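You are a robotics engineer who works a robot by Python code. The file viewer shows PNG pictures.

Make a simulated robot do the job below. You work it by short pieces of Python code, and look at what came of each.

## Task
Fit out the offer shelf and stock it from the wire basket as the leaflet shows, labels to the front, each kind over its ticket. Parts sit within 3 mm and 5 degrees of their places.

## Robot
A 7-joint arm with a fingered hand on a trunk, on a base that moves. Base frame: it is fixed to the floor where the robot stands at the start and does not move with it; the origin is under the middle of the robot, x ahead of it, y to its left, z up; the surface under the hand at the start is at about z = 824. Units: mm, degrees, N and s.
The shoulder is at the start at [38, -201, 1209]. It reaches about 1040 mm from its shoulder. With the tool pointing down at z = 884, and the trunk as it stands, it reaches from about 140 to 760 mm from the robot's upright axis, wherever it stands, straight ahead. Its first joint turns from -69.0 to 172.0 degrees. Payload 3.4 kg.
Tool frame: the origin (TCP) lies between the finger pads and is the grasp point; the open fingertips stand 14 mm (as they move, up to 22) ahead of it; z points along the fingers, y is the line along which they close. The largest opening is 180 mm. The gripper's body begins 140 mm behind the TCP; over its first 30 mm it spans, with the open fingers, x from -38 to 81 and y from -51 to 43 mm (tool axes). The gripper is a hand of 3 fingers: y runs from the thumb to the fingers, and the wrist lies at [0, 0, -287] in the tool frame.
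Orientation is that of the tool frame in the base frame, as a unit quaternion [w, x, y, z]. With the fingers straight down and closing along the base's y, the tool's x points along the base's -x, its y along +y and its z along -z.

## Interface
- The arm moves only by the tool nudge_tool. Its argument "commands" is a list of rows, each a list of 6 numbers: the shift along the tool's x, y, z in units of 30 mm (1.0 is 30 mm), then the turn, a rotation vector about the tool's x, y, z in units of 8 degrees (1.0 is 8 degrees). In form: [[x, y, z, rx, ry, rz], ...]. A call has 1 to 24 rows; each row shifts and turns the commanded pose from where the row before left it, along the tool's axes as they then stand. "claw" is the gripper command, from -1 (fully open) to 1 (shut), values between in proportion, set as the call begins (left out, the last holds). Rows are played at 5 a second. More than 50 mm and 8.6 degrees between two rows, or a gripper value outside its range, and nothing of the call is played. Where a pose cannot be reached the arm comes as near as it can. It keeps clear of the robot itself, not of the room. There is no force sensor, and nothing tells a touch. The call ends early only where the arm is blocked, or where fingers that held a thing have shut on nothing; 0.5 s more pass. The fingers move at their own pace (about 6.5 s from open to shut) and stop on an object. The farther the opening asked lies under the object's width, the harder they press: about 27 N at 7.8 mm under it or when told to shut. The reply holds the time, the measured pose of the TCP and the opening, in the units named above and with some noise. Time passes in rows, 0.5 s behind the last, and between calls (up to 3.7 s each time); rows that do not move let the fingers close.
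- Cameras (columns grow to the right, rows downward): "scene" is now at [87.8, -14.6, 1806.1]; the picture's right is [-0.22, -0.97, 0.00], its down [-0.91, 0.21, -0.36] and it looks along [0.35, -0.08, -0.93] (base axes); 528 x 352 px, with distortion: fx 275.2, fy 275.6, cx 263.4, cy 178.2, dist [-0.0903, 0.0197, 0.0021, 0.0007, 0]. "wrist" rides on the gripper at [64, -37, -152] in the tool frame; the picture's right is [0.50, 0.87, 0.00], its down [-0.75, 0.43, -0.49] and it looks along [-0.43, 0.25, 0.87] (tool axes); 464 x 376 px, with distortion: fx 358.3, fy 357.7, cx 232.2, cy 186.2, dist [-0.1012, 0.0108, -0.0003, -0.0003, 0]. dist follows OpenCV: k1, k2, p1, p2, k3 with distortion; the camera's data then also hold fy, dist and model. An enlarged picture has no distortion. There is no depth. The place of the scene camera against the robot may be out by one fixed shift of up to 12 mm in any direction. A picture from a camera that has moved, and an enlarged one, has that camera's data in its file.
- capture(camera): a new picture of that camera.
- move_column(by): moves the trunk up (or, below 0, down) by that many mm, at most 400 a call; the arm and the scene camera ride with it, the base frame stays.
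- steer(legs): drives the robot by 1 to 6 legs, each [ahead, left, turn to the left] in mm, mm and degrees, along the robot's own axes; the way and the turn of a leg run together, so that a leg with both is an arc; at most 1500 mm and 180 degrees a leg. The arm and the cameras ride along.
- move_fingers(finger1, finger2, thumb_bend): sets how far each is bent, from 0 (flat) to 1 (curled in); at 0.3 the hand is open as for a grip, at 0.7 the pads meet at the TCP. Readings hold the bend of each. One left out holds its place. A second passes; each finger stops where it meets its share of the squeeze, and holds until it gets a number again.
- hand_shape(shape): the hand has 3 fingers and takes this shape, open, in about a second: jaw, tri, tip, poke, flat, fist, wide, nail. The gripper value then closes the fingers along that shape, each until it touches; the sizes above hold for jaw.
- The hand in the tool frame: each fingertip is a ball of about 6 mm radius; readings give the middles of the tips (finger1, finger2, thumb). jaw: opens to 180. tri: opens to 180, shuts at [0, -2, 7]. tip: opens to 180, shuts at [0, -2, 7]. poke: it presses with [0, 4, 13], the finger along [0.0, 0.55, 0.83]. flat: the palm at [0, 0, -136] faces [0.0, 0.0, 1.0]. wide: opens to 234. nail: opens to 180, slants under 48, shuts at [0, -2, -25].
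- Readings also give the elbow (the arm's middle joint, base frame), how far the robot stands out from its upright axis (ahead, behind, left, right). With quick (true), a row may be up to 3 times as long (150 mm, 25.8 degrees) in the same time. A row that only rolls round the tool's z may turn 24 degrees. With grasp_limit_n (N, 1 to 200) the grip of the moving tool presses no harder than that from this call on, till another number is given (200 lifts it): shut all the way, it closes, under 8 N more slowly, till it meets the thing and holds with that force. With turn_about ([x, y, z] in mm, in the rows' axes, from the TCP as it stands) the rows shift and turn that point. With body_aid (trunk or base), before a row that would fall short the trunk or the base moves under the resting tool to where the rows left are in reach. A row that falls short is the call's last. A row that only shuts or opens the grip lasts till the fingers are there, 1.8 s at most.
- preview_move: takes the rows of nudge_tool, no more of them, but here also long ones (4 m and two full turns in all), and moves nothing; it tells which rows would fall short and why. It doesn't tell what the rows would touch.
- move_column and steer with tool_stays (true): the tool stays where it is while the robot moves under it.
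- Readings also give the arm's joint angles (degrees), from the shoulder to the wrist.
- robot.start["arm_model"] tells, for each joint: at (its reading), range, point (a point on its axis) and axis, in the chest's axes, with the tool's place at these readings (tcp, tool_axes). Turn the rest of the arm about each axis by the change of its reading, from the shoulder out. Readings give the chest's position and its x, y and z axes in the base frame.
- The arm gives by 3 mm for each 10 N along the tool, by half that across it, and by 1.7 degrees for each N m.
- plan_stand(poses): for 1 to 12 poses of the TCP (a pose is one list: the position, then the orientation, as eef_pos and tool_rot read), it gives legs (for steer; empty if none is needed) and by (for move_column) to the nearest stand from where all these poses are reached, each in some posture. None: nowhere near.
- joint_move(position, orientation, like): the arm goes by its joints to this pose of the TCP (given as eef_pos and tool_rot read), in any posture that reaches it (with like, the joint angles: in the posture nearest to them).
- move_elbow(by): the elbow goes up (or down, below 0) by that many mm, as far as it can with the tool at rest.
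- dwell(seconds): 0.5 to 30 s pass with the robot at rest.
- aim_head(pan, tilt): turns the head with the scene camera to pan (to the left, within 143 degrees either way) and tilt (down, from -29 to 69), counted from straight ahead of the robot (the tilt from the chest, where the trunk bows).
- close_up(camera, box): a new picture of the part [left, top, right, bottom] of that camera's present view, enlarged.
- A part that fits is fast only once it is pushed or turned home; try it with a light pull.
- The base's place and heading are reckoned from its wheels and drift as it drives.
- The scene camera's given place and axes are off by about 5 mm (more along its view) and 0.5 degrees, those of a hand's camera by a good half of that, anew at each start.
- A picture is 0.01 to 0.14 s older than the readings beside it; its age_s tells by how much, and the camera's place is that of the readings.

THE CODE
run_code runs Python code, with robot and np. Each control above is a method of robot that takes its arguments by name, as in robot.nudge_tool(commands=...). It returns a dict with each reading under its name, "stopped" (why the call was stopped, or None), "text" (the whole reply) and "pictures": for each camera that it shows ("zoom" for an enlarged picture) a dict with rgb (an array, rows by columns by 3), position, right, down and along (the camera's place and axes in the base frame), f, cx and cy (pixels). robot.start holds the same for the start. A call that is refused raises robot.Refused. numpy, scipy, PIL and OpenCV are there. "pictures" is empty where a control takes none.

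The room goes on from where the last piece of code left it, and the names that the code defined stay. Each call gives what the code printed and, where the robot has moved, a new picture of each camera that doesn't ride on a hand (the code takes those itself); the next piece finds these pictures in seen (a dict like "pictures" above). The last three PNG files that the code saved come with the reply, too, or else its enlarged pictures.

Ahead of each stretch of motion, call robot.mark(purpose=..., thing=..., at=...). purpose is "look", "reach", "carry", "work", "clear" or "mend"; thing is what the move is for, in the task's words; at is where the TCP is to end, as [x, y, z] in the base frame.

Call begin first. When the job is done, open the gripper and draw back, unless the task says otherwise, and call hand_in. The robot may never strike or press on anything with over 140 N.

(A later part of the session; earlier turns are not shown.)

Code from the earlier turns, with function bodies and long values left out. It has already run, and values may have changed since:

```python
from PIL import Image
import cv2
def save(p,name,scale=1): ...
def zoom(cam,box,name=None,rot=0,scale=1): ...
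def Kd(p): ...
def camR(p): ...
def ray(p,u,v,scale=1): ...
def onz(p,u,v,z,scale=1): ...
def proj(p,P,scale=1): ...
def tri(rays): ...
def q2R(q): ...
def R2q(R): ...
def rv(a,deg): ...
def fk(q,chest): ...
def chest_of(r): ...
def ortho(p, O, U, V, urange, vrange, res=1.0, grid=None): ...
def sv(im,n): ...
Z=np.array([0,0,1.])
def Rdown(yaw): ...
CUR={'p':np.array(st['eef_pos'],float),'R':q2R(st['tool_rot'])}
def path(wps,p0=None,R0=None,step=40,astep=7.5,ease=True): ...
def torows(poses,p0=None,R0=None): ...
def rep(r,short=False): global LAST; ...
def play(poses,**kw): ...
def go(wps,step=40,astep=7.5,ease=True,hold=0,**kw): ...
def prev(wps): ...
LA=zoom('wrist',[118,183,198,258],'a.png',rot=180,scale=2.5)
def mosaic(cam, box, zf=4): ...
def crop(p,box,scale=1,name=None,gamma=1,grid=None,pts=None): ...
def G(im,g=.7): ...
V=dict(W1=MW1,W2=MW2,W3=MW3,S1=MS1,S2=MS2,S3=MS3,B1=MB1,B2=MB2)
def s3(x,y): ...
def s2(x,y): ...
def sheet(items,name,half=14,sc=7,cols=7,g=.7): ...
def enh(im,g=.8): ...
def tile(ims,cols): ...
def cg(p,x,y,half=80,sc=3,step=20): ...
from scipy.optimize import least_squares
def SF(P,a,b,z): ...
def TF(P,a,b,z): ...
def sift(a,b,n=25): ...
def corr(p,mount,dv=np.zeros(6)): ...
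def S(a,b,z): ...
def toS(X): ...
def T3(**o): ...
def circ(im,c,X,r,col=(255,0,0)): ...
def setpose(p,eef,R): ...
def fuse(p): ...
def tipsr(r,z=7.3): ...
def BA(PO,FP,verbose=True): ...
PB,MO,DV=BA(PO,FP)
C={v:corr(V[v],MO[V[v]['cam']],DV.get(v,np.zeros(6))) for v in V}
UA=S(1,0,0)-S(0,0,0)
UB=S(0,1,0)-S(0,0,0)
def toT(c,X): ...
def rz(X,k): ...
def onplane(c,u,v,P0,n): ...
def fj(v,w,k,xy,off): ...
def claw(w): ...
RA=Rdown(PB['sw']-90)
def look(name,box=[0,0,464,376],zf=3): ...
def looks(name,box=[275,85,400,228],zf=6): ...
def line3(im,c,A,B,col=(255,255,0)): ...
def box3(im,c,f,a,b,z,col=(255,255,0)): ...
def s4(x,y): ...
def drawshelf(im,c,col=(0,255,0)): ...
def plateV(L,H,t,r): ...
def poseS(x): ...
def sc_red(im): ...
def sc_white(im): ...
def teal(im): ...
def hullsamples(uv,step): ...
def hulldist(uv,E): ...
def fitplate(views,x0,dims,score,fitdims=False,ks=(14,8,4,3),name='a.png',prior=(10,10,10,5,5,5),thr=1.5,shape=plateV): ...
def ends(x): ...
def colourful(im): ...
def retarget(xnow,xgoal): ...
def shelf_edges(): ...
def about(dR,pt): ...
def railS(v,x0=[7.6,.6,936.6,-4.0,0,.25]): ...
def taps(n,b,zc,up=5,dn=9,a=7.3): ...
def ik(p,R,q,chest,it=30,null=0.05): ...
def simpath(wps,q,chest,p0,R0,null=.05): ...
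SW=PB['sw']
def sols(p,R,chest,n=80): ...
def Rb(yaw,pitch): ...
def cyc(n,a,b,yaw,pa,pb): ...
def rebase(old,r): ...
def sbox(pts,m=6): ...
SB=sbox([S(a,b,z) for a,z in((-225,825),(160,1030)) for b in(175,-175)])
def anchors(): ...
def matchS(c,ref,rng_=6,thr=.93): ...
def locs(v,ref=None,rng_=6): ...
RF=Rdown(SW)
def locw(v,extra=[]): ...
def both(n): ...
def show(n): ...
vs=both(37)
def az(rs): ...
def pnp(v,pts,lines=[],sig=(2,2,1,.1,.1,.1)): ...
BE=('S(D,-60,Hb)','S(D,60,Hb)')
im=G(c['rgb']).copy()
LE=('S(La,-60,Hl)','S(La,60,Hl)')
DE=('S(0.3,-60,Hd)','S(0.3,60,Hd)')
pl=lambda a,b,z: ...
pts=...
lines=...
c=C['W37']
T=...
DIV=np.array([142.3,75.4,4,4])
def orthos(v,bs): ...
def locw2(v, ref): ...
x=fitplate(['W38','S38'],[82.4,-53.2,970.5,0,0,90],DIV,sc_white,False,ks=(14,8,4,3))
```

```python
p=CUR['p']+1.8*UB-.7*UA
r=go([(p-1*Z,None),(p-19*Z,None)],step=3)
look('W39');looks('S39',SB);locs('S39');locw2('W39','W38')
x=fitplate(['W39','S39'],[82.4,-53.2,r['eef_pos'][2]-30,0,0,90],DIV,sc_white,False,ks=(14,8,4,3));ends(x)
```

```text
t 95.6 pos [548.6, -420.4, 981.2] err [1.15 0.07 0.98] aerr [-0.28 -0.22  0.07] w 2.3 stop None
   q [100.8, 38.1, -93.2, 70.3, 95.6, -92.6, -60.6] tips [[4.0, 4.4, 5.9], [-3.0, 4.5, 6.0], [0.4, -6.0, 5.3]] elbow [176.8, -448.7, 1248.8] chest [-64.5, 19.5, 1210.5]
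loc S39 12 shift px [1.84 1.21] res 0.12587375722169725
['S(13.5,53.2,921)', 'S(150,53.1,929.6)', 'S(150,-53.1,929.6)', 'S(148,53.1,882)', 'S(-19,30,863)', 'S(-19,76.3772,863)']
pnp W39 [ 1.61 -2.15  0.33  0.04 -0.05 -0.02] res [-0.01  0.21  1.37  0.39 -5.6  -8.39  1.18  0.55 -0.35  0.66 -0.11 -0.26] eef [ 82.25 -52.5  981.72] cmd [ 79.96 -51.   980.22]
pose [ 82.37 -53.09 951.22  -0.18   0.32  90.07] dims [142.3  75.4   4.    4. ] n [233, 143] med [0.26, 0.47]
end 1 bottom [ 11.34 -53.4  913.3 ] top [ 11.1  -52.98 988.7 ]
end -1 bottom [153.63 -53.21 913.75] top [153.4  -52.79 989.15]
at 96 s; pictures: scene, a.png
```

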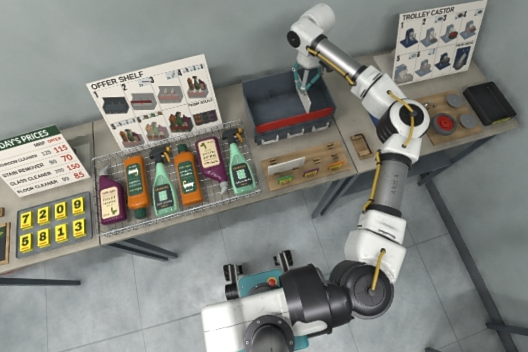

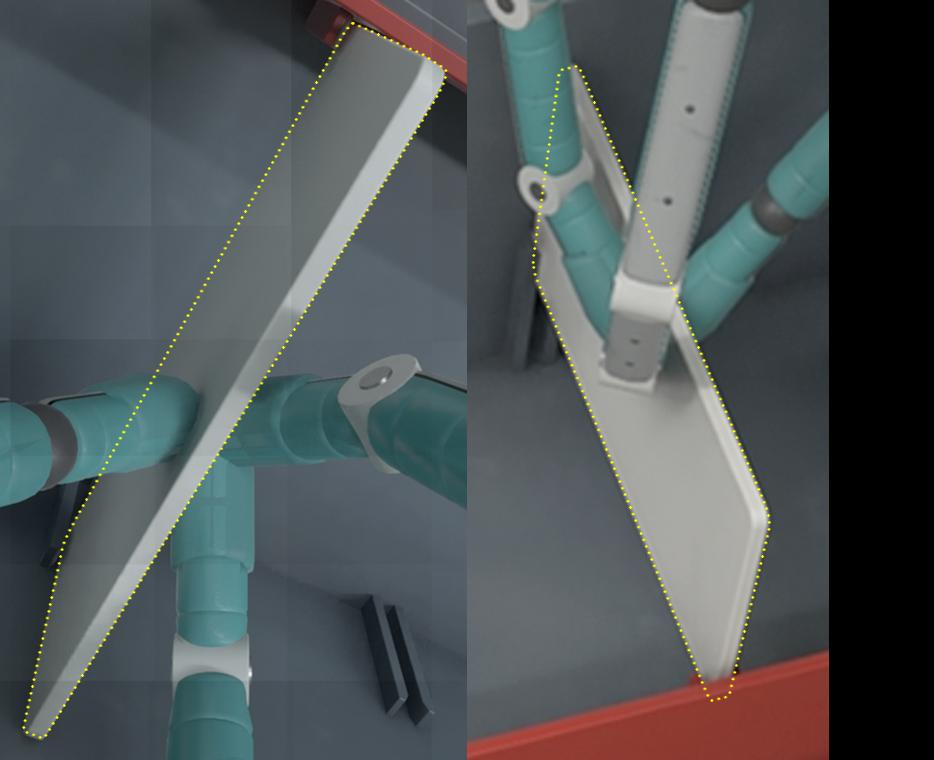

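```python
r=go([(CUR['p']-35*Z-.2*UA,None)],step=5)
look('W40');looks('S40',SB);locs('S40');locw2('W40','W39')
x=fitplate(['W40','S40'],[82.4,-53.2,r['eef_pos'][2]-30,0,0,90],DIV,sc_white,False,ks=(8,4,3));ends(x)
```

```text
t 97.7 pos [547.7, -421.6, 946.2] err [ 0.45 -1.16  0.98] aerr [-0.28 -0.22  0.18] w 2.3 stop None
   q [97.8, 38.6, -93.3, 71.2, 94.0, -89.9, -60.3] tips [[4.0, 4.4, 5.9], [-3.0, 4.5, 6.0], [0.4, -6.0, 5.3]] elbow [178.3, -451.5, 1233.2] chest [-64.4, 19.4, 1210.5]
loc S40 12 shift px [1.73 1.09] res 0.0775662043966463
['S(150,53.1,929.6)', 'S(150,-53.1,929.6)', 'S(148,53.1,882)', 'S(-19,30,863)']
pnp W40 [ 0.74 -0.97 -0.01  0.02 -0.01 -0.03] res [ 0.09  0.45  0.05 -0.63 -0.23  0.17 -0.03  0.08] eef [ 81.89 -52.83 946.79] cmd [ 79.76 -51.   945.22]
pose [ 82.09 -53.38 916.1   -0.3    0.35  90.04] dims [142.3  75.4   4.    4. ] n [245, 121] med [0.15, 0.3]
end 1 bottom [ 11.14 -53.66 878.03] top [ 10.74 -53.2  953.42]
end -1 bottom [153.44 -53.56 878.77] top [153.04 -53.11 954.17]
at 98 s; pictures: scene, a.png
```

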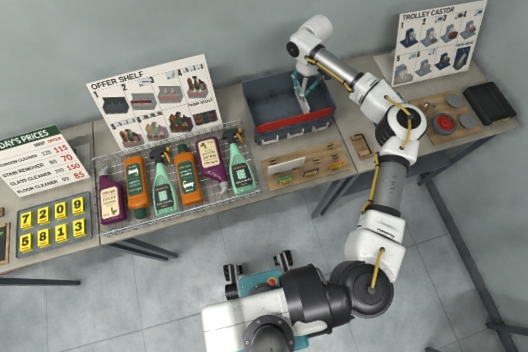

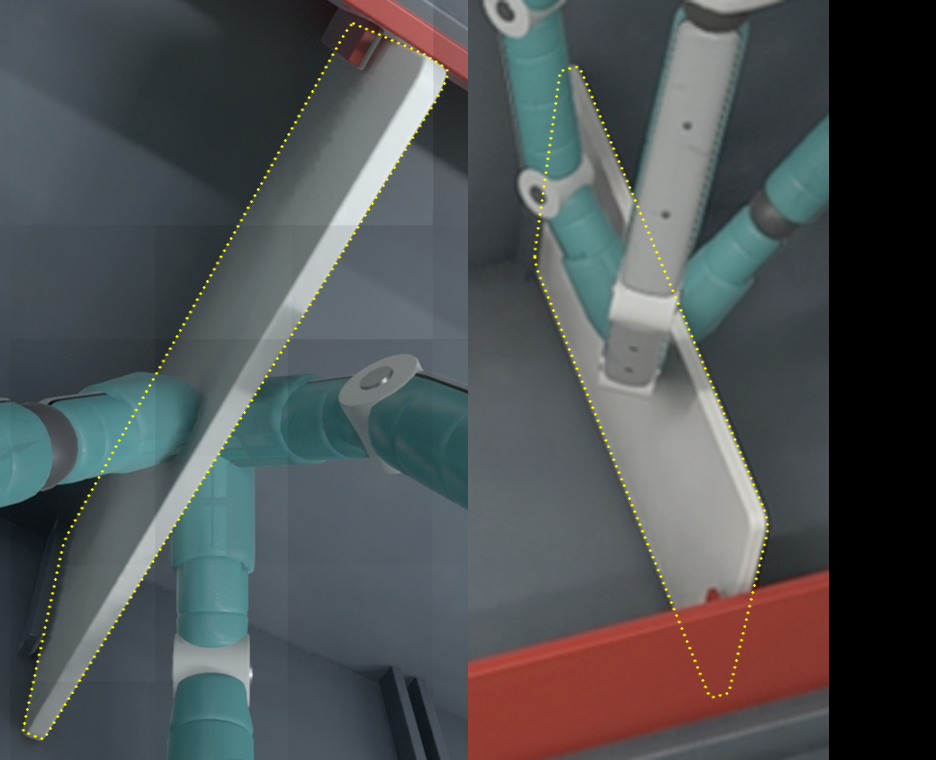

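```python
robot.mark(purpose='work',thing='right divider',at=list(CUR['p']-3*Z))
r=go([(CUR['p']-3*Z,None)],step=3,ease=False)
look('W41');looks('S41',SB);locs('S41');locw2('W41','W40')
x=fitplate(['W41','S41'],x[:6],DIV,sc_white,False,ks=(8,4,3),name=None);ends(x)
```

```text
t 98.1 pos [547.6, -421.4, 945.8] err [ 0.35 -0.96  3.58] aerr [-0.3  -0.45  0.07] w 2.5 stop None
   q [97.7, 38.7, -93.3, 71.3, 94.0, -89.8, -60.2] tips [[4.0, 4.4, 5.9], [-3.0, 4.5, 6.0], [0.4, -6.0, 5.3]] elbow [178.3, -451.5, 1233.2] chest [-64.7, 19.6, 1210.6]
loc S41 12 shift px [1.84 1.21] res 0.058381419838895
['S(150,53.1,929.6)', 'S(150,-53.1,929.6)', 'S(148,53.1,882)', 'S(148,-53.1,882)', 'S(-19,30,863)']
pnp W41 [ 0.72 -1.14  0.07 -0.01  0.01  0.01] res [-0.33 -0.33  0.07 -0.23  0.11 -0.2  -0.21  1.6   0.23 -0.13] eef [ 81.75 -52.79 946.45] cmd [ 79.76 -51.   942.22]
pose [ 81.61 -53.33 915.62   0.23   0.49  90.09] dims [142.3  75.4   4.    4. ] n [243, 118] med [0.21, 0.02]
end 1 bottom [ 10.31 -53.77 878.21] top [ 10.61 -53.13 953.6 ]
end -1 bottom [152.6  -53.54 877.63] top [152.91 -52.9  953.02]
at 98 s; pictures: scene, 771_zoom.png, 772_zoom.png, 773_zoom.png
```

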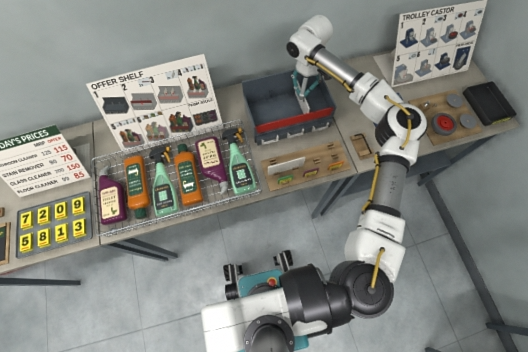

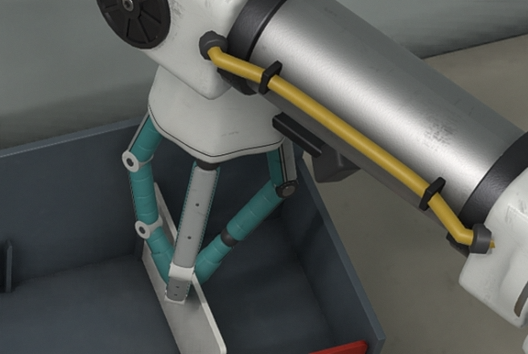

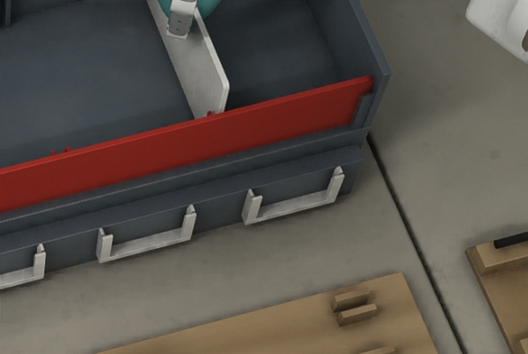

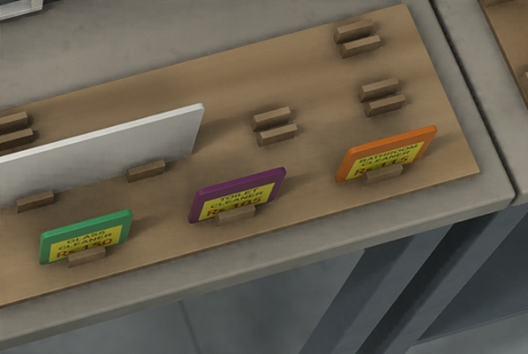

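```python
robot.mark(purpose='clear',thing='right divider',at=list(S(75,-48,985)))
p=CUR['p']
r=go([(p+2.5*Z,None)],ease=False,claw=claw(24))
robot.mark(purpose='reach',thing='left divider',at=list(S(-149.7,82.6,895)))
wp=[(S(80,-51,972),RF),(S(55,-35,995),Rdown(SW-12)),(S(-40,25,990),Rdown(SW-50)),(S(-135,76,955),Rdown(SW-87)),(S(-149.7,82.6,932),RA)]
prev(wp);r=go(wp,step=30,astep=7)
c=look('W42');im=G(c['rgb']).copy();drawshelf(im,c);box3(im,c,S,(-152.7,-148.7),(12.3,154.3),(827,902.5));sv(im,'b.png');print(toS(c['eef']))
looks('S42',SB);locs('S42')
x=fitplate(['W42'],[-150.7,83.3,865,0,0,0],DIV,sc_white,False,ks=(12,8,4,3),name=None,prior=(5,5,.01,.01,.5,.5))
c=C['S42'];crop(c,[0,0,c['rgb'].shape[1],c['rgb'].shape[0]],1.4,'c.png',.7);
```

```text
t 98.9 pos [549.8, -421.6, 946.3] err [ 2.55 -1.16  1.58] aerr [-0.17 -0.34  0.07] w 10.7 stop None
   q [97.6, 38.5, -93.2, 71.0, 94.0, -89.9, -60.4] tips [[6.8, 5.9, 6.0], [-7.0, 5.9, 6.1], [0.0, -10.1, 5.2]] elbow [178.3, -451.5, 1233.2] chest [-64.8, 19.7, 1210.5]
every row is in reach
fingertips at the last pose, as now bent (base frame): [[351.0, -244.0, 926.0], [348.0, -269.0, 926.0], [325.0, -252.0, 925.0]]
t 103.0 pos [339.9, -252.7, 932.4] err [-0.56  1.19  0.4 ] aerr [ 0.16 -0.01 -0.12] w 24.2 stop None
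   q [102.9, 54.7, -98.6, 129.5, 93.6, -86.0, 70.9] tips [[15.5, 9.7, 7.6], [-16.4, 8.4, 6.6], [-0.2, -17.9, 7.7]] elbow [87.8, -514.5, 1245.6] chest [-67.8, 21.0, 1211.3]
[-149.53   83.05  933.31]
loc S42 9 shift px [1.58 0.81] res 0.07998938373600595
pose [-151.8    82.26  865.      0.     -0.16   -0.08] dims [142.3  75.4   4.    4. ] n [251] med [0.25]
at 103 s; pictures: scene, b.png, c.png
```

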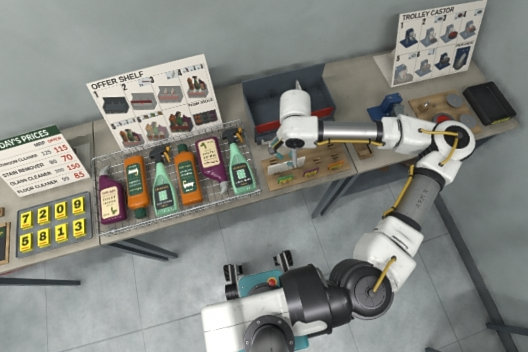

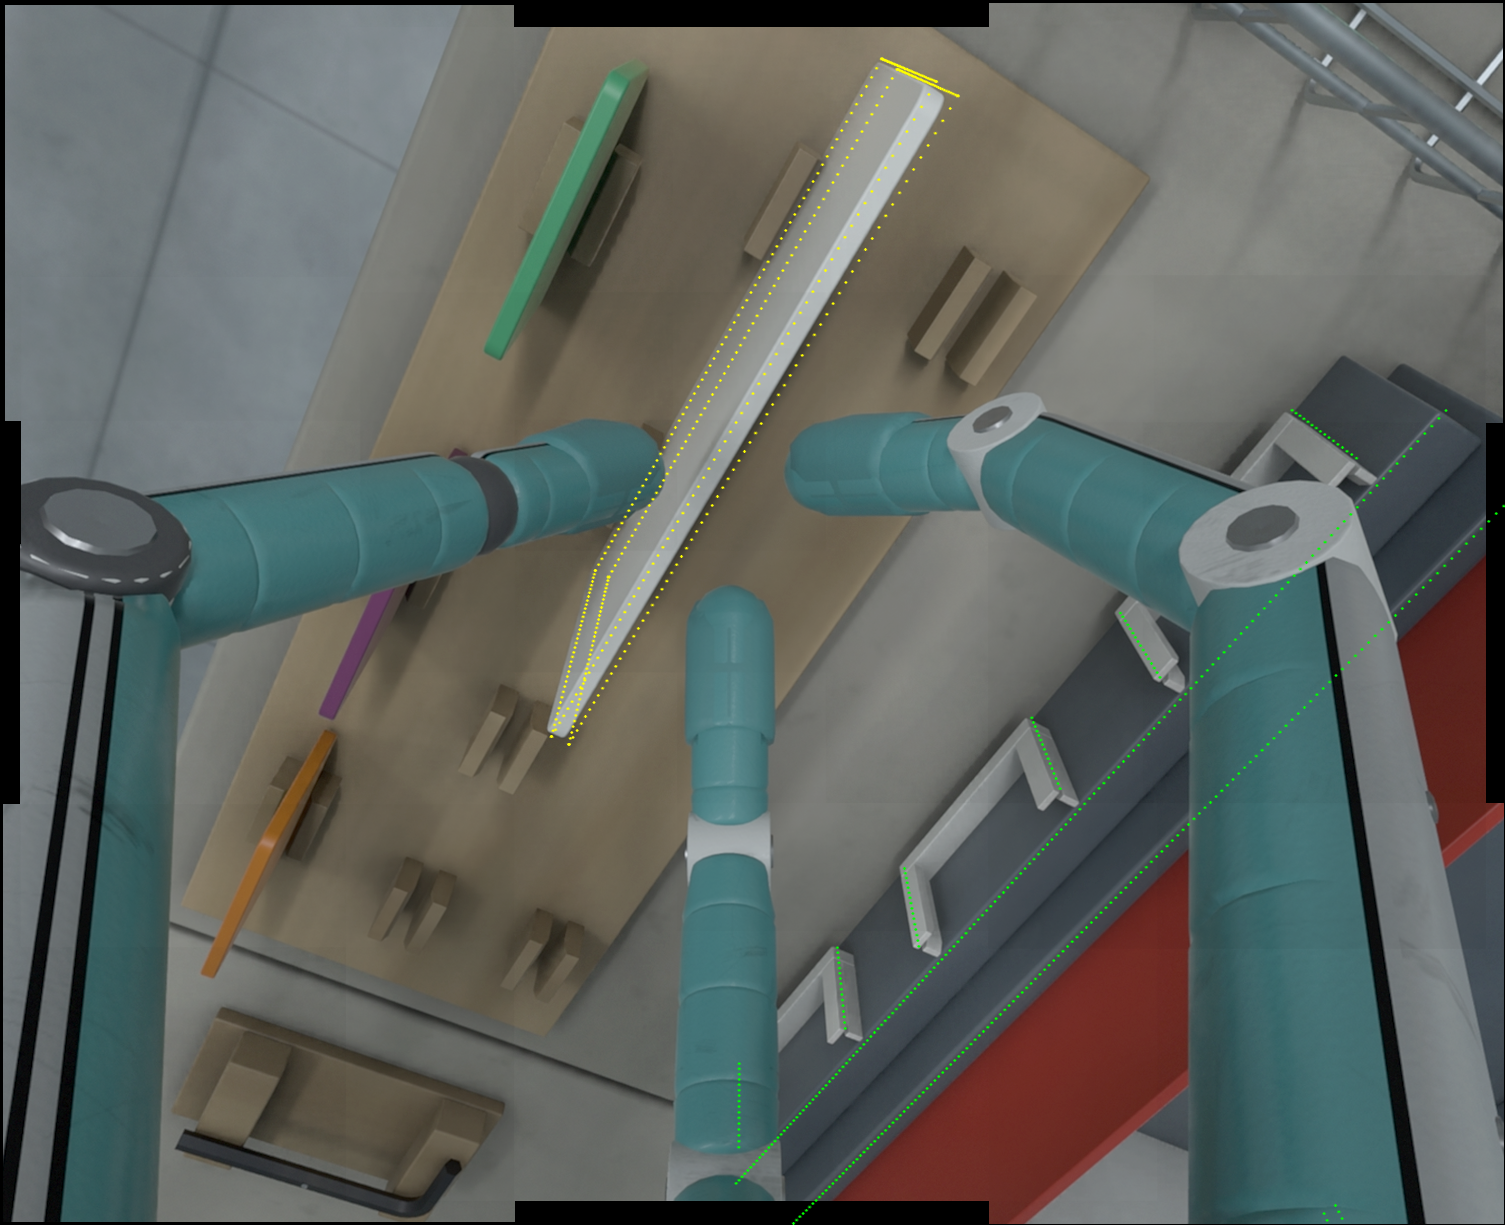

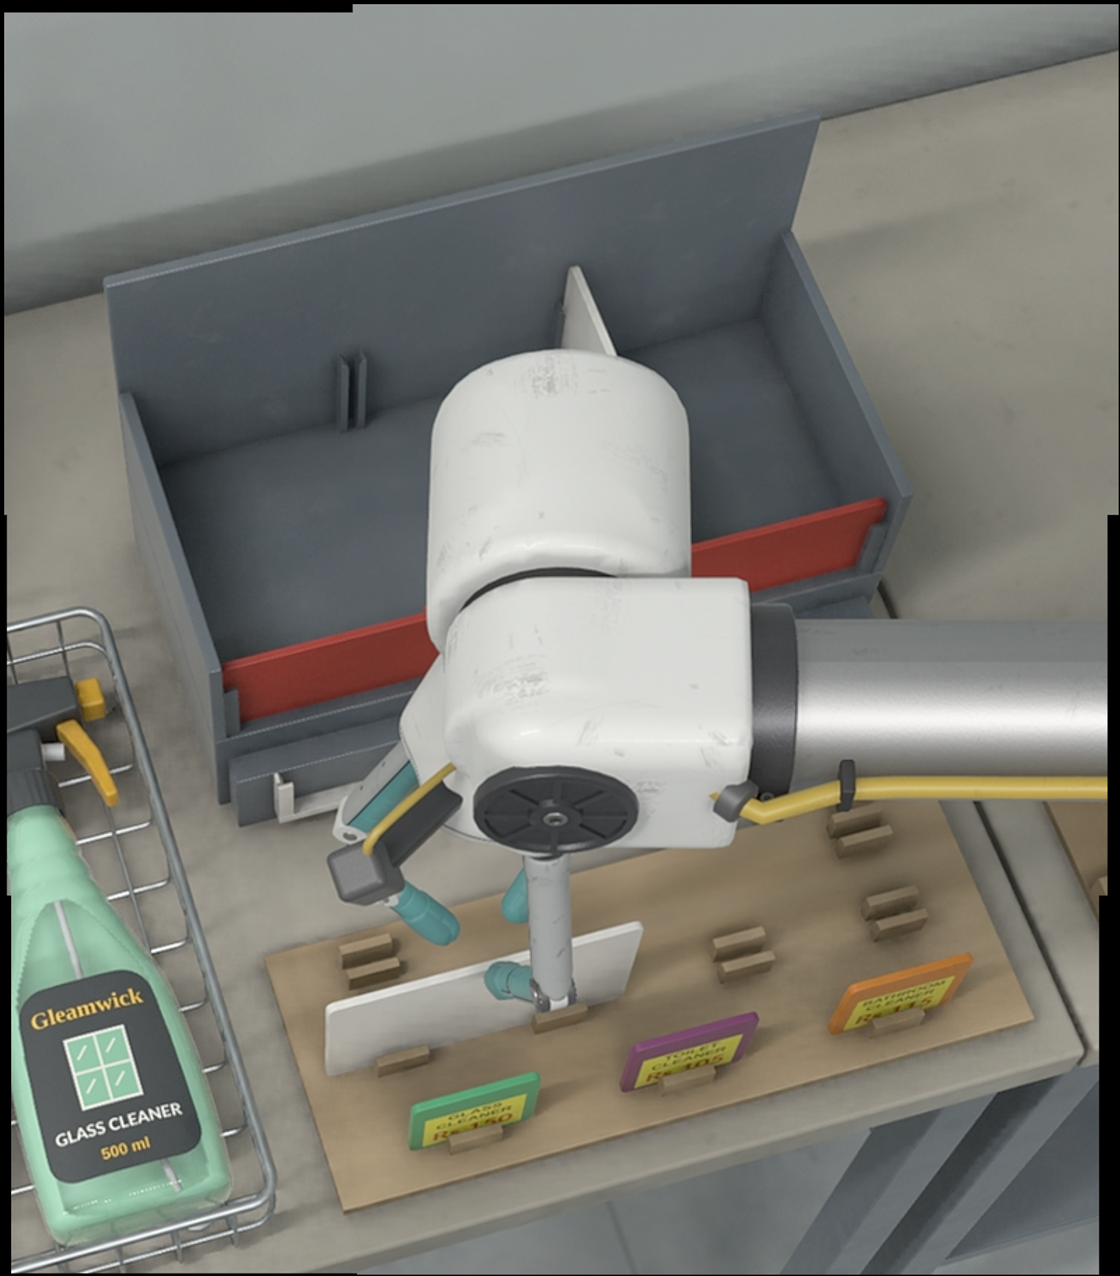

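```python
r=go([(S(-150.4,82.1,894.5),RA)],step=14,claw=claw(19))
r=go([(CUR['p'],None)],hold=1,claw=1.0)
RG=V['W40']['cmd'][1]
robot.mark(purpose='carry',thing='left divider',at=list(S(80,55,944)))
wp=[(S(-150.4,82.1,918),RA),(S(-135,80,965),Rdown(SW-78)),(S(-85,72,1005),Rdown(SW-50)),(S(-10,60,1016),Rdown(SW-15)),(S(45,55,1010),RG),(S(77,55,1002),RG)]
r=go(wp,step=22,astep=6)
look('W43');looks('S43',SB);locs('S43');locw2('W43','W38')
x=fitplate(['W43','S43'],[79,53,973,0,0,90],DIV,sc_white,False,ks=(24,14,8,4,3));ends(x);orthos('W43',(53,-53))
im=G(C['W43']['rgb']).copy();drawshelf(im,C['W43']);sv(im,'b.png')
```

```text
t 104.2 pos [341.8, -255.0, 895.3] err [ 2.11 -0.72  0.8 ] aerr [ 0.25  0.06 -0.12] w 18.5 stop None
   q [98.8, 54.6, -100.6, 129.4, 88.4, -83.4, 71.1] tips [[13.9, 8.3, 6.7], [-13.7, 8.1, 7.8], [-0.3, -15.9, 7.8]] elbow [88.6, -515.8, 1232.1] chest [-67.7, 20.9, 1211.3]
t 105.8 pos [341.8, -255.0, 895.1] err [ 2.11 -0.72  0.6 ] aerr [ 0.25  0.06 -0.12] w 4.6 stop None
   q [98.7, 54.6, -100.6, 129.4, 88.4, -83.3, 71.1] tips [[3.5, 5.0, 5.7], [-4.3, 4.7, 6.4], [0.3, -6.0, 6.2]] elbow [88.6, -515.8, 1232.1] chest [-67.6, 20.9, 1211.3]
t 110.1 pos [560.2, -316.3, 1001.2] err [-0.24 -1.07 -0.8 ] aerr [-0.27 -0.1  -0.17] w 4.6 stop None
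   q [102.2, 32.0, -91.9, 75.8, 97.2, -93.9, -48.6] tips [[3.5, 5.0, 5.7], [-4.3, 4.7, 6.4], [0.3, -6.0, 6.2]] elbow [202.1, -420.4, 1261.7] chest [-65.3, 20.8, 1211.2]
loc S43 12 shift px [1.84 1.21] res 0.08562309515292554
[]
Traceback (most recent call last):
  File "code64", line 8, in <module>
    look('W43');looks('S43',SB);locs('S43');locw2('W43','W38')
                                            ~~~~~^^^^^^^^^^^^^
  File "code59", line 17, in locw2
    print(X);pnp(v,list(zip(X,O)))
             ~~~^^^^^^^^^^^^^^^^^^
  File "code57", line 10, in pnp
    s=least_squares(f,np.zeros(6),loss='soft_l1');DV[v]=s.x;C[v]=corr(V[v],M,s.x);print('pnp',v,s.x,'res',s.fun[:-6]*1.2,'eef',toS(C[v]['eef']),'cmd',toS(V[v]['cmd'][0]))
  File "code57", line 9, in f
    return np.r_[np.concatenate(out)/1.2,d/sig]
                 ~~~~~~~~~~~~~~^^^^^
ValueError: need at least one array to concatenate
at 110 s; pictures: scene, 823_zoom.png, 824_zoom.png, 825_zoom.png
```

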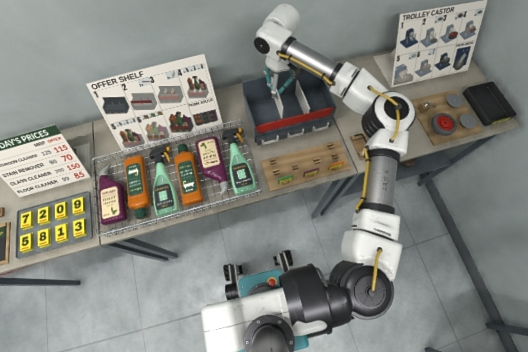

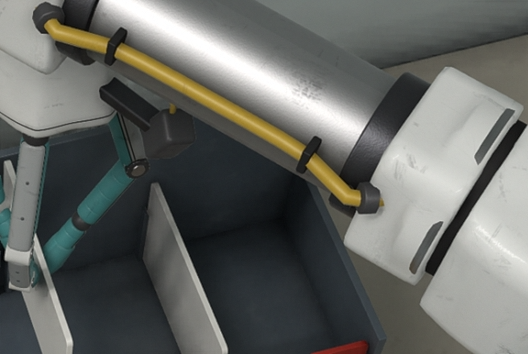

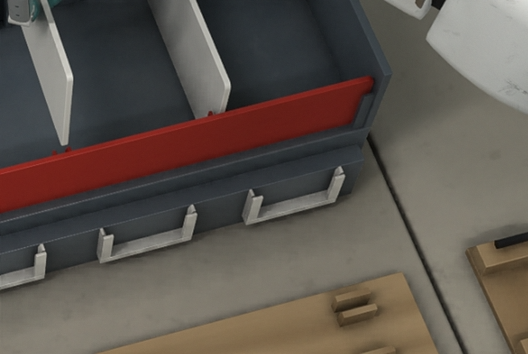

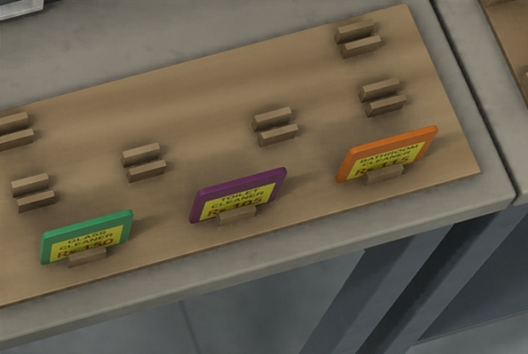

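```python
C['W43']=c=corr(V['W43'],MO['wrist'],np.array([1.2,-1,0,0,-.05,0]))
T=[enh(ortho(c,S(0,0,z),UB,UA,(b+22,b-23),(a+15,a-15),11,5)) for a,b,z in((10,53,921),(150,53,929.6),(5,160,939.3),(0,100,880),(-15,80,863.2),(154,100,1008.6))]
sv(tile(T,3),'c.png');im=G(c['rgb']).copy();drawshelf(im,c);sv(im,'b.png')
```

```text
at 110 s; pictures: c.png, b.png
```

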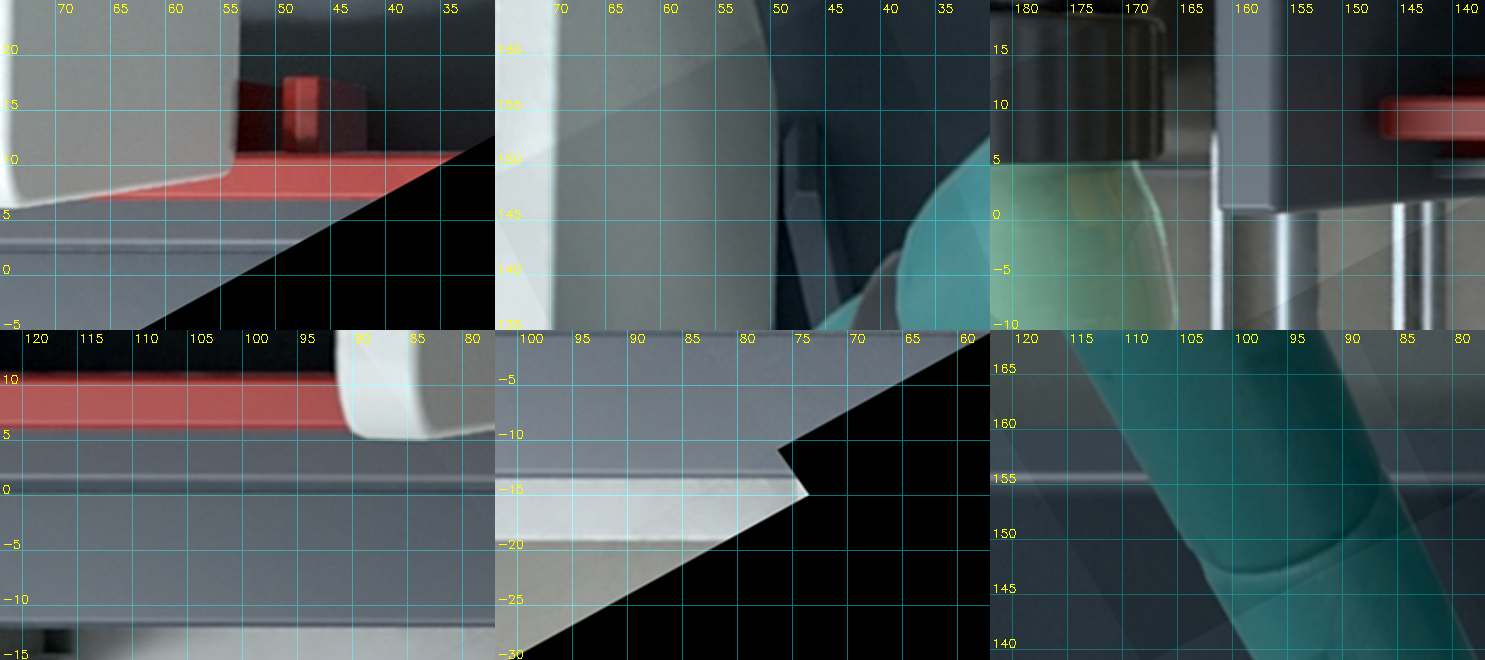

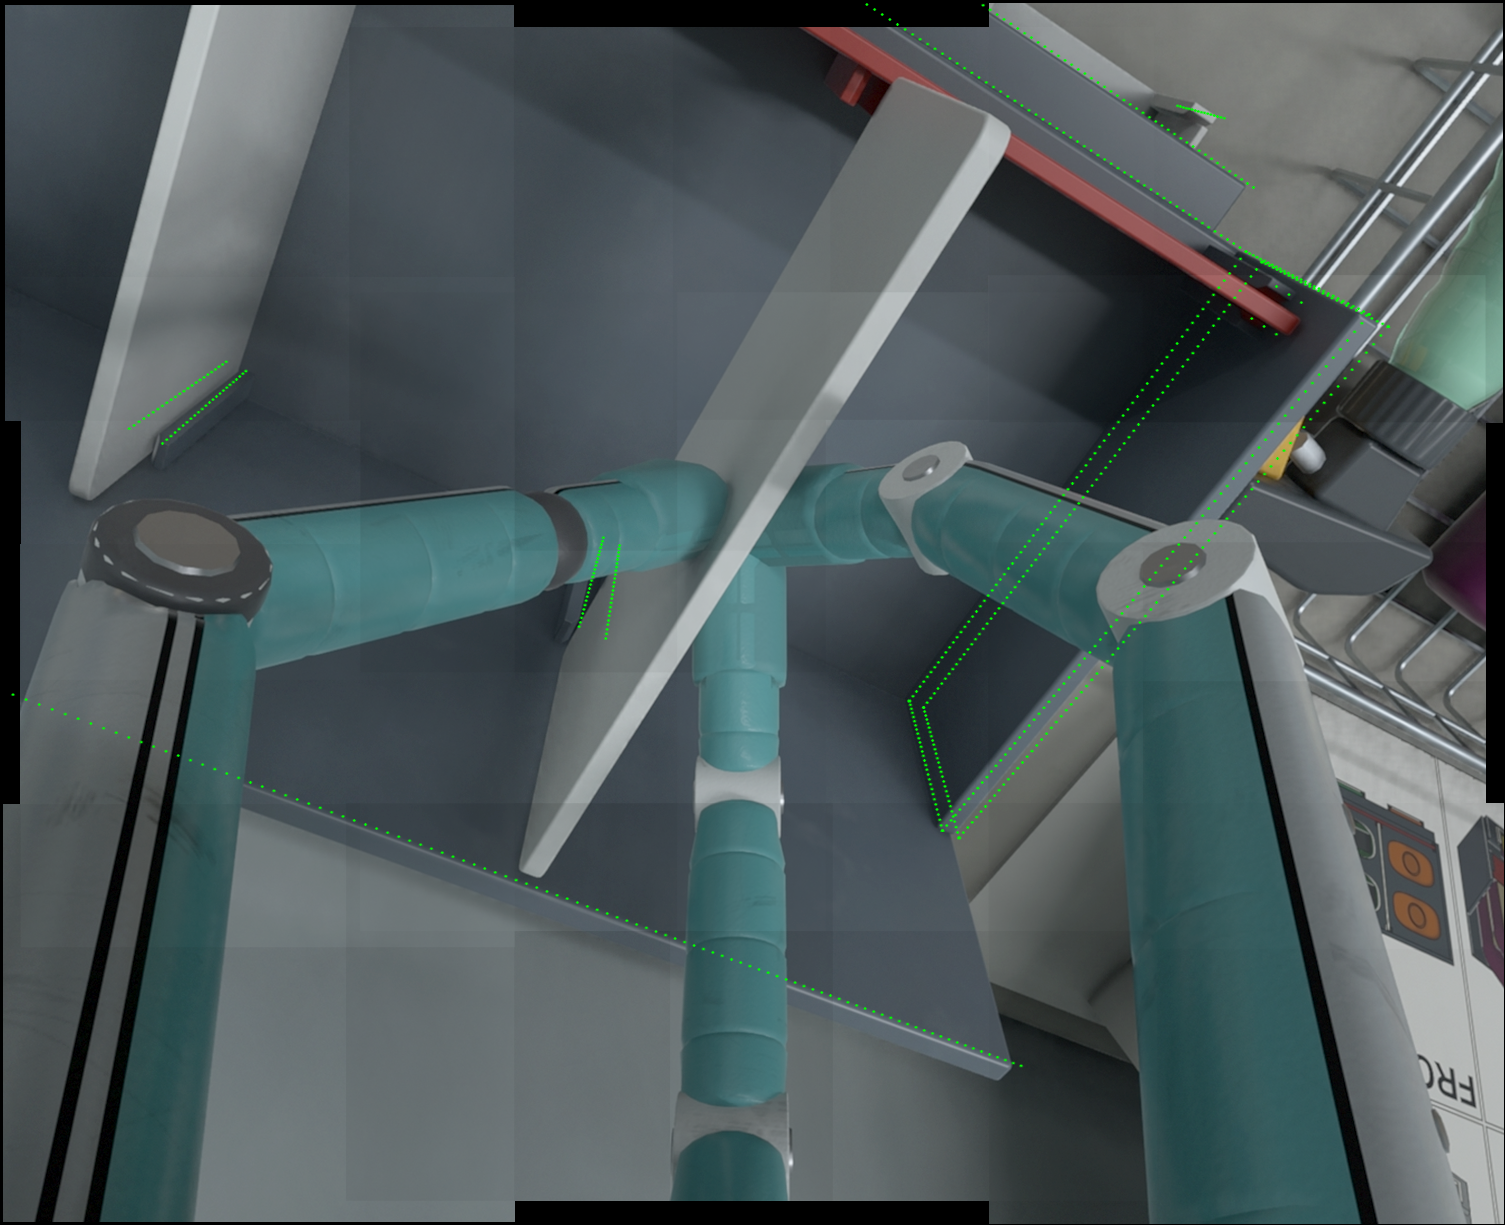

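```python
c=C['W43']
pnp('W43',[('S(17.1,48.3,921)',pl(18.1,47.2,921)),('S(147.1,47.8,929.6)',pl(147.5,46.8,929.6)),('S(0,157.4,939.3)',pl(0.6,156,939.3))],[('S(10.1,0,928)','S(10.1,100,928)',pl(11.1,35,921)),('S(0.7,0,880)','S(0.7,100,880)',pl(1.7,100,880)),('S(154.8,0,Hb)','S(154.8,100,Hb)',pl(155.7,115,1008.6))])
x=fitplate(['W43','S43'],[79,53,971,0,0,90],DIV,sc_white,False,ks=(24,14,8,4,3));ends(x)
```

```text
pnp W43 [ 0.5   0.16  0.22 -0.01  0.   -0.06] res [ 0.12 -0.36 -0.61  1.42 -0.3   1.31 -0.48 -0.33 -0.72] eef [  78.     54.38 1002.26] cmd [  77.   55. 1002.]
pose [ 79.05  53.43 973.63  -0.75   0.85  88.67] dims [142.3  75.4   4.    4. ] n [263, 127] med [0.01, 0.25]
end 1 bottom [  8.41  54.51 935.  ] top [   7.44   55.64 1010.39]
end -1 bottom [150.66  51.23 936.87] top [ 149.69   52.36 1012.26]
at 110 s; pictures: a.png
```

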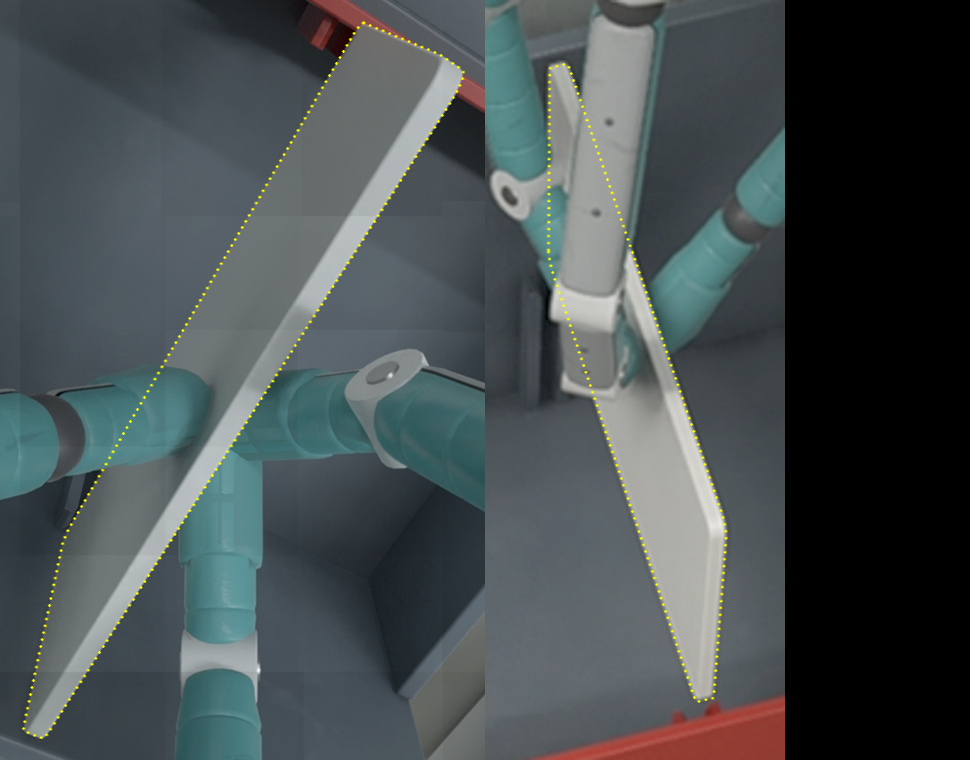

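```python
def locw2(v,ref):
    base=corr(V[v],MO['wrist'],DV[ref]);P=PB;R=C[ref]
    A=[((13.5,53.2,921),UB,UA),((13.5,-53.2,921),UB,UA),((150,53.1,929.6),UB,UA),((150,-53.1,929.6),UB,UA),((148,53.1,882),UB,Z),((148,-53.1,882),UB,Z),((154,-160,939.3),UB,UA),((154,160,939.3),UB,UA),((156,163,1008.6),UB,UA),((8,155,927),UB,UA),((-13,156,863),UB,UA),((152,-53,953),UB,UA)]+[((-19,k*P['hp']+t*30,863),UB,UA) for k in(-1,0,1) for t in(1,-1)]
    X=[];O=[]
    for a,U,W in A:
        x=S(*a);s=8
        if abs(toS(base['eef'])[1]-a[1])<10 and a[0]>0: continue
        ia=ortho(R,x,U,W,(-8,8),(-8,8),s);ib=ortho(base,x,U,W,(-13,13),(-13,13),s)
        if (ia.sum(2)==0).any() or (ib.sum(2)==0).any() or teal(ia).mean()>.1 or teal(ib).mean()>.1 or ia.std()<2: continue
        _,m,_,l=cv2.minMaxLoc(cv2.matchTemplate(ib.astype('f4'),ia.astype('f4'),cv2.TM_CCOEFF_NORMED));d=np.array(l)/s-5
        if m>.93:X.append('S(%g,%g,%g)'%a);O.append(tuple(proj(base,x+d[0]*U+d[1]*W)[0]))
    print(X)
    if X: pnp(v,list(zip(X,O)))
    else: DV[v]=DV[ref];C[v]=base
r=go([retarget(x,[81.9,53.2,969.5,0,0,90])],step=2.5,astep=.8)
look('W44');looks('S44',SB);locs('S44');locw2('W44','W43')
x=fitplate(['W44','S44'],[82,53.2,969.5,0,0,90],DIV,sc_white,False,ks=(14,8,4,3));ends(x)
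```

```text
t 111.3 pos [563.1, -317.9, 998.6] err [-0.38 -1.5   0.69] aerr [-0.13 -0.01 -0.22] w 4.6 stop None
   q [101.6, 31.1, -91.5, 73.2, 97.8, -94.2, -51.3] tips [[3.5, 5.0, 5.7], [-4.3, 4.7, 6.4], [0.3, -6.0, 6.2]] elbow [208.2, -413.5, 1262.2] chest [-65.2, 20.8, 1211.2]
loc S44 12 shift px [1.8  1.21] res 0.06725605662933276
['S(150,-53.1,929.6)', 'S(148,-53.1,882)', 'S(154,160,939.3)', 'S(156,163,1008.6)', 'S(8,155,927)', 'S(-19,136.377,863)']
pnp W44 [ 0.74 -0.39 -0.52 -0.02 -0.02 -0.03] res [ 0.02  0.1  -0.22 -0.43 -0.21  0.04  0.54 -0.09 -0.88 -0.32  0.63  0.82] eef [ 81.37  52.89 998.61] cmd [ 80.19  54.3  997.91]
pose [ 82.04  52.6  969.27  -0.09  -0.06  89.81] dims [142.3  75.4   4.    4. ] n [261, 128] med [0.02, 0.25]
end 1 bottom [ 10.95  52.88 931.47] top [  10.83   52.79 1006.87]
end -1 bottom [153.25  52.41 931.68] top [ 153.13   52.33 1007.08]
at 111 s; pictures: scene, a.png
```

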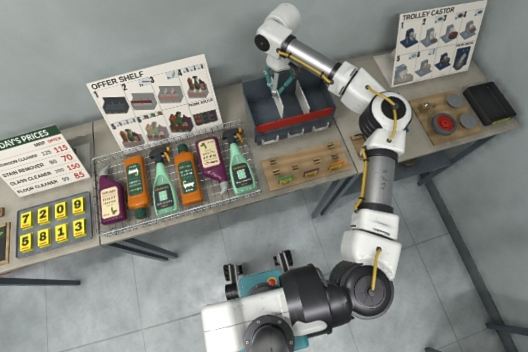

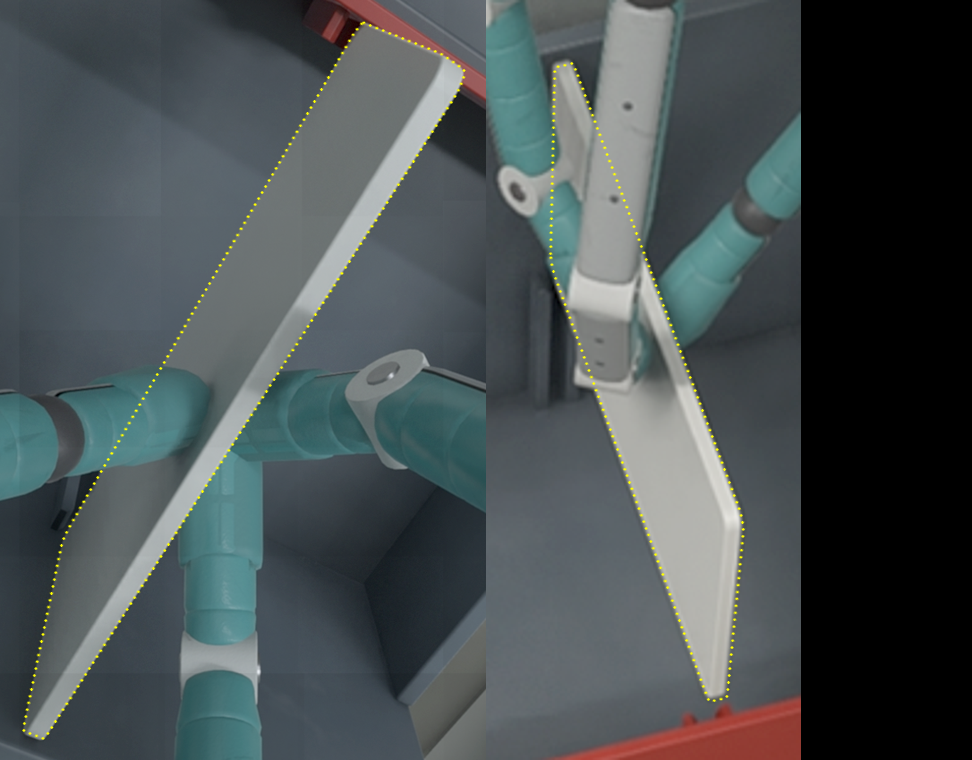

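```python
p=CUR['p']+.4*UB+.2*UA
r=go([(p-1*Z,None),(p-16*Z,None)],step=3)
look('W45');looks('S45',SB);locs('S45');locw2('W45','W44')
x=fitplate(['W45','S45'],[82,53.2,r['eef_pos'][2]-29.3,0,0,90],DIV,sc_white,False,ks=(10,6,4,3));ends(x)
if r['eef_pos'][2]-CUR['p'][2]<2.5 and abs(x[3])<1:
    r=go([(CUR['p']-(x[2]-915.7+2)*Z,None)],step=5)
    look('W46');looks('S46',SB);locs('S46');locw2('W46','W45')
    x=fitplate(['W46','S46'],[82,53.2,r['eef_pos'][2]-29.3,0,0,90],DIV,sc_white,False,ks=(8,4,3));ends(x)
```

```text
t 113.0 pos [564.3, -316.5, 982.3] err [ 0.56 -0.46  0.39] aerr [-0.25  0.01 -0.45] w 4.6 stop None
   q [100.2, 31.2, -91.7, 73.5, 96.9, -93.0, -51.1] tips [[2.8, 5.3, 5.2], [-4.3, 4.7, 6.4], [0.3, -6.0, 6.2]] elbow [208.8, -415.5, 1251.2] chest [-65.2, 20.7, 1211.2]
loc S45 12 shift px [1.87 1.05] res 0.07716738782615096
['S(148,-53.1,882)', 'S(154,160,939.3)', 'S(156,163,1008.6)', 'S(8,155,927)', 'S(-13,156,863)', 'S(-19,136.377,863)']
pnp W45 [ 0.88 -0.3   0.12  0.03 -0.    0.01] res [ 0.47  0.05 -0.07  0.39 -0.46  0.08  0.97 -0.16 -0.33 -0.46 -0.51  0.17] eef [ 82.11  54.34 982.5 ] cmd [ 80.39  54.7  981.91]
pose [ 82.76  53.86 953.36  -0.06   0.32  89.77] dims [142.3  75.4   4.    4. ] n [261, 123] med [0.02, 0.26]
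end 1 bottom [ 11.65  53.93 915.59] top [ 11.57  54.36 990.99]
end -1 bottom [153.95  53.35 915.73] top [153.87  53.78 991.13]
t 115.1 pos [564.8, -317.0, 944.8] err [ 1.06 -0.96  2.54] aerr [-0.25  0.01 -0.45] w 4.6 stop None
   q [96.9, 31.5, -92.0, 74.3, 94.7, -90.2, -50.9] tips [[3.1, 4.1, 6.4], [-4.3, 4.7, 6.4], [0.3, -6.0, 6.2]] elbow [207.5, -417.9, 1229.4] chest [-65.0, 21.3, 1211.3]
loc S46 13 shift px [1.77 1.19] res 0.06660179274166467
['S(154,160,939.3)', 'S(-19,136.377,863)']
pnp W46 [ 0.97 -0.5  -0.38 -0.01 -0.   -0.01] res [-0.01 -0.12 -0.05  0.1 ] eef [ 82.16  53.92 944.72] cmd [ 80.39  54.7  942.26]
pose [ 82.76  53.52 915.4   -0.13   0.32  89.71] dims [142.3  75.4   4.    4. ] n [241, 99] med [0.02, 0.5]
end 1 bottom [ 11.7   53.66 877.54] top [ 11.53  54.09 952.94]
end -1 bottom [154.    52.96 877.87] top [153.83  53.38 953.26]
at 115 s; pictures: scene, a.png
```

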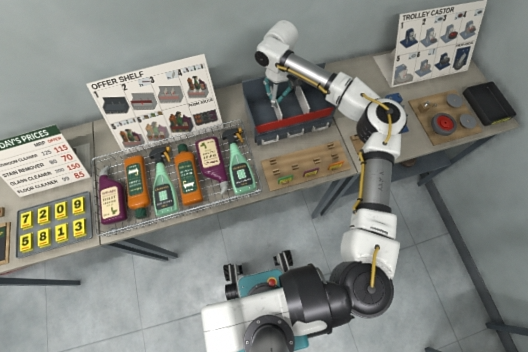

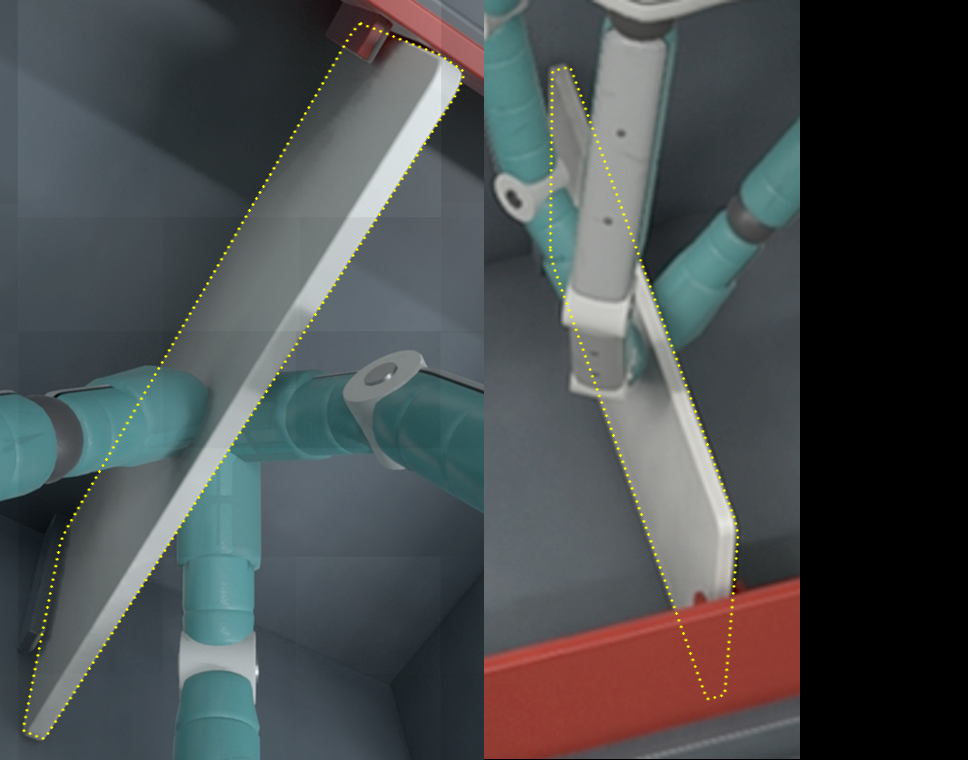

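```python
im=np.array(Image.fromarray(LA['rgb']).resize((1160,950),Image.BICUBIC).rotate(180))
k=4.4;f=lambda a,b:((175-b)*k,(170-a)*k)
H=cv2.getPerspectiveTransform(np.float32([(188,395),(938,462),(867,781),(148,715)]),np.float32([f(160,163.5),f(160,-163.5),f(0,-163.5),f(0,163.5)]))
w=enh(cv2.warpPerspective(im,H,(int(350*k),int(200*k)),flags=cv2.INTER_CUBIC),.55).copy();ov=w.copy()
for a in range(-20,170,10): y=int(f(a,0)[1]);cv2.line(ov,(0,y),(1600,y),(0,255,255),1);[cv2.putText(t,str(a),(2,y-2),0,.4,(255,255,0),1) for t in(w,ov)]
for b in range(-170,171,10): xx=int(f(0,b)[0]);cv2.line(ov,(xx,0),(xx,900),(0,255,255),1);[cv2.putText(t,str(b),(xx+1,12),0,.35,(200,0,0),1) for t in(w,ov)]
sv(cv2.addWeighted(w,.8,ov,.2,0),'a.png')
BB=sbox([S(a,b,850) for a in(-220,110) for b in(190,820)]);looks('B3',BB);DV['B3']=DV['S46'];C['B3']=corr(V['B3'],MO['scene'],DV['B3'])
C['W0']=corr(V['W0'],MO['wrist'])
sv(ortho(C['B3'],S(0,0,851),UB,UA,(850,150),(110,-260),2.2,20),'b.png')
sv(ortho(C['W1'],S(0,0,851),UB,UA,(850,150),(110,-260),2.2,20),'c.png')
def sweep(a,b,views,zs,h=14):
    sc=[]
    for z in zs:
        I=[cv2.cvtColor(ortho(C[v],S(a,b,z),UB,UA,(h+m,-h-m),(h+m,-h-m),3),7).astype('f4') for v,m in zip(views,(0,1))]
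        sc.append(cv2.matchTemplate(I[1],I[0],cv2.TM_CCOEFF_NORMED)[1:-1,1:-1].mean())
    i=int(np.argmax(sc));return zs[i],round(float(sc[i]),2)
for n,a,b in(('P1',-110,745),('O1',-20,648),('G1',-140,545),('O2',-90,450),('P2',-10,352),('G2',-140,252),('floor',-45,298),('rim',93,400)):
    print(n,sweep(a,b,('B2','W1'),np.arange(810,890,.5)),sweep(a,b,('B3','W1'),np.arange(810,890,.5)),sweep(a,b,('B2','B3'),np.arange(810,890,.5)))
```

```text
P1 (np.float64(810.0), 0.13) (np.float64(810.0), 0.02) (np.float64(810.0), 0.86)
O1 (np.float64(869.5), 0.97) (np.float64(867.5), 0.96) (np.float64(866.5), 0.96)
G1 (np.float64(889.5), 0.82) (np.float64(885.5), 0.61) (np.float64(852.5), 0.7)
O2 (np.float64(869.0), 0.8) (np.float64(869.0), 0.58) (np.float64(862.5), 0.67)
P2 (np.float64(872.0), 0.72) (np.float64(876.0), 0.57) (np.float64(889.5), 0.55)
G2 (np.float64(870.0), 0.77) (np.float64(872.5), 0.55) (np.float64(852.0), 0.5)
floor (np.float64(852.5), 0.33) (np.float64(874.0), 0.39) (np.float64(823.0), 0.75)
rim (np.float64(867.0), 0.78) (np.float64(880.0), 0.63) (np.float64(880.0), 0.66)
at 115 s; pictures: a.png, b.png, c.png
```

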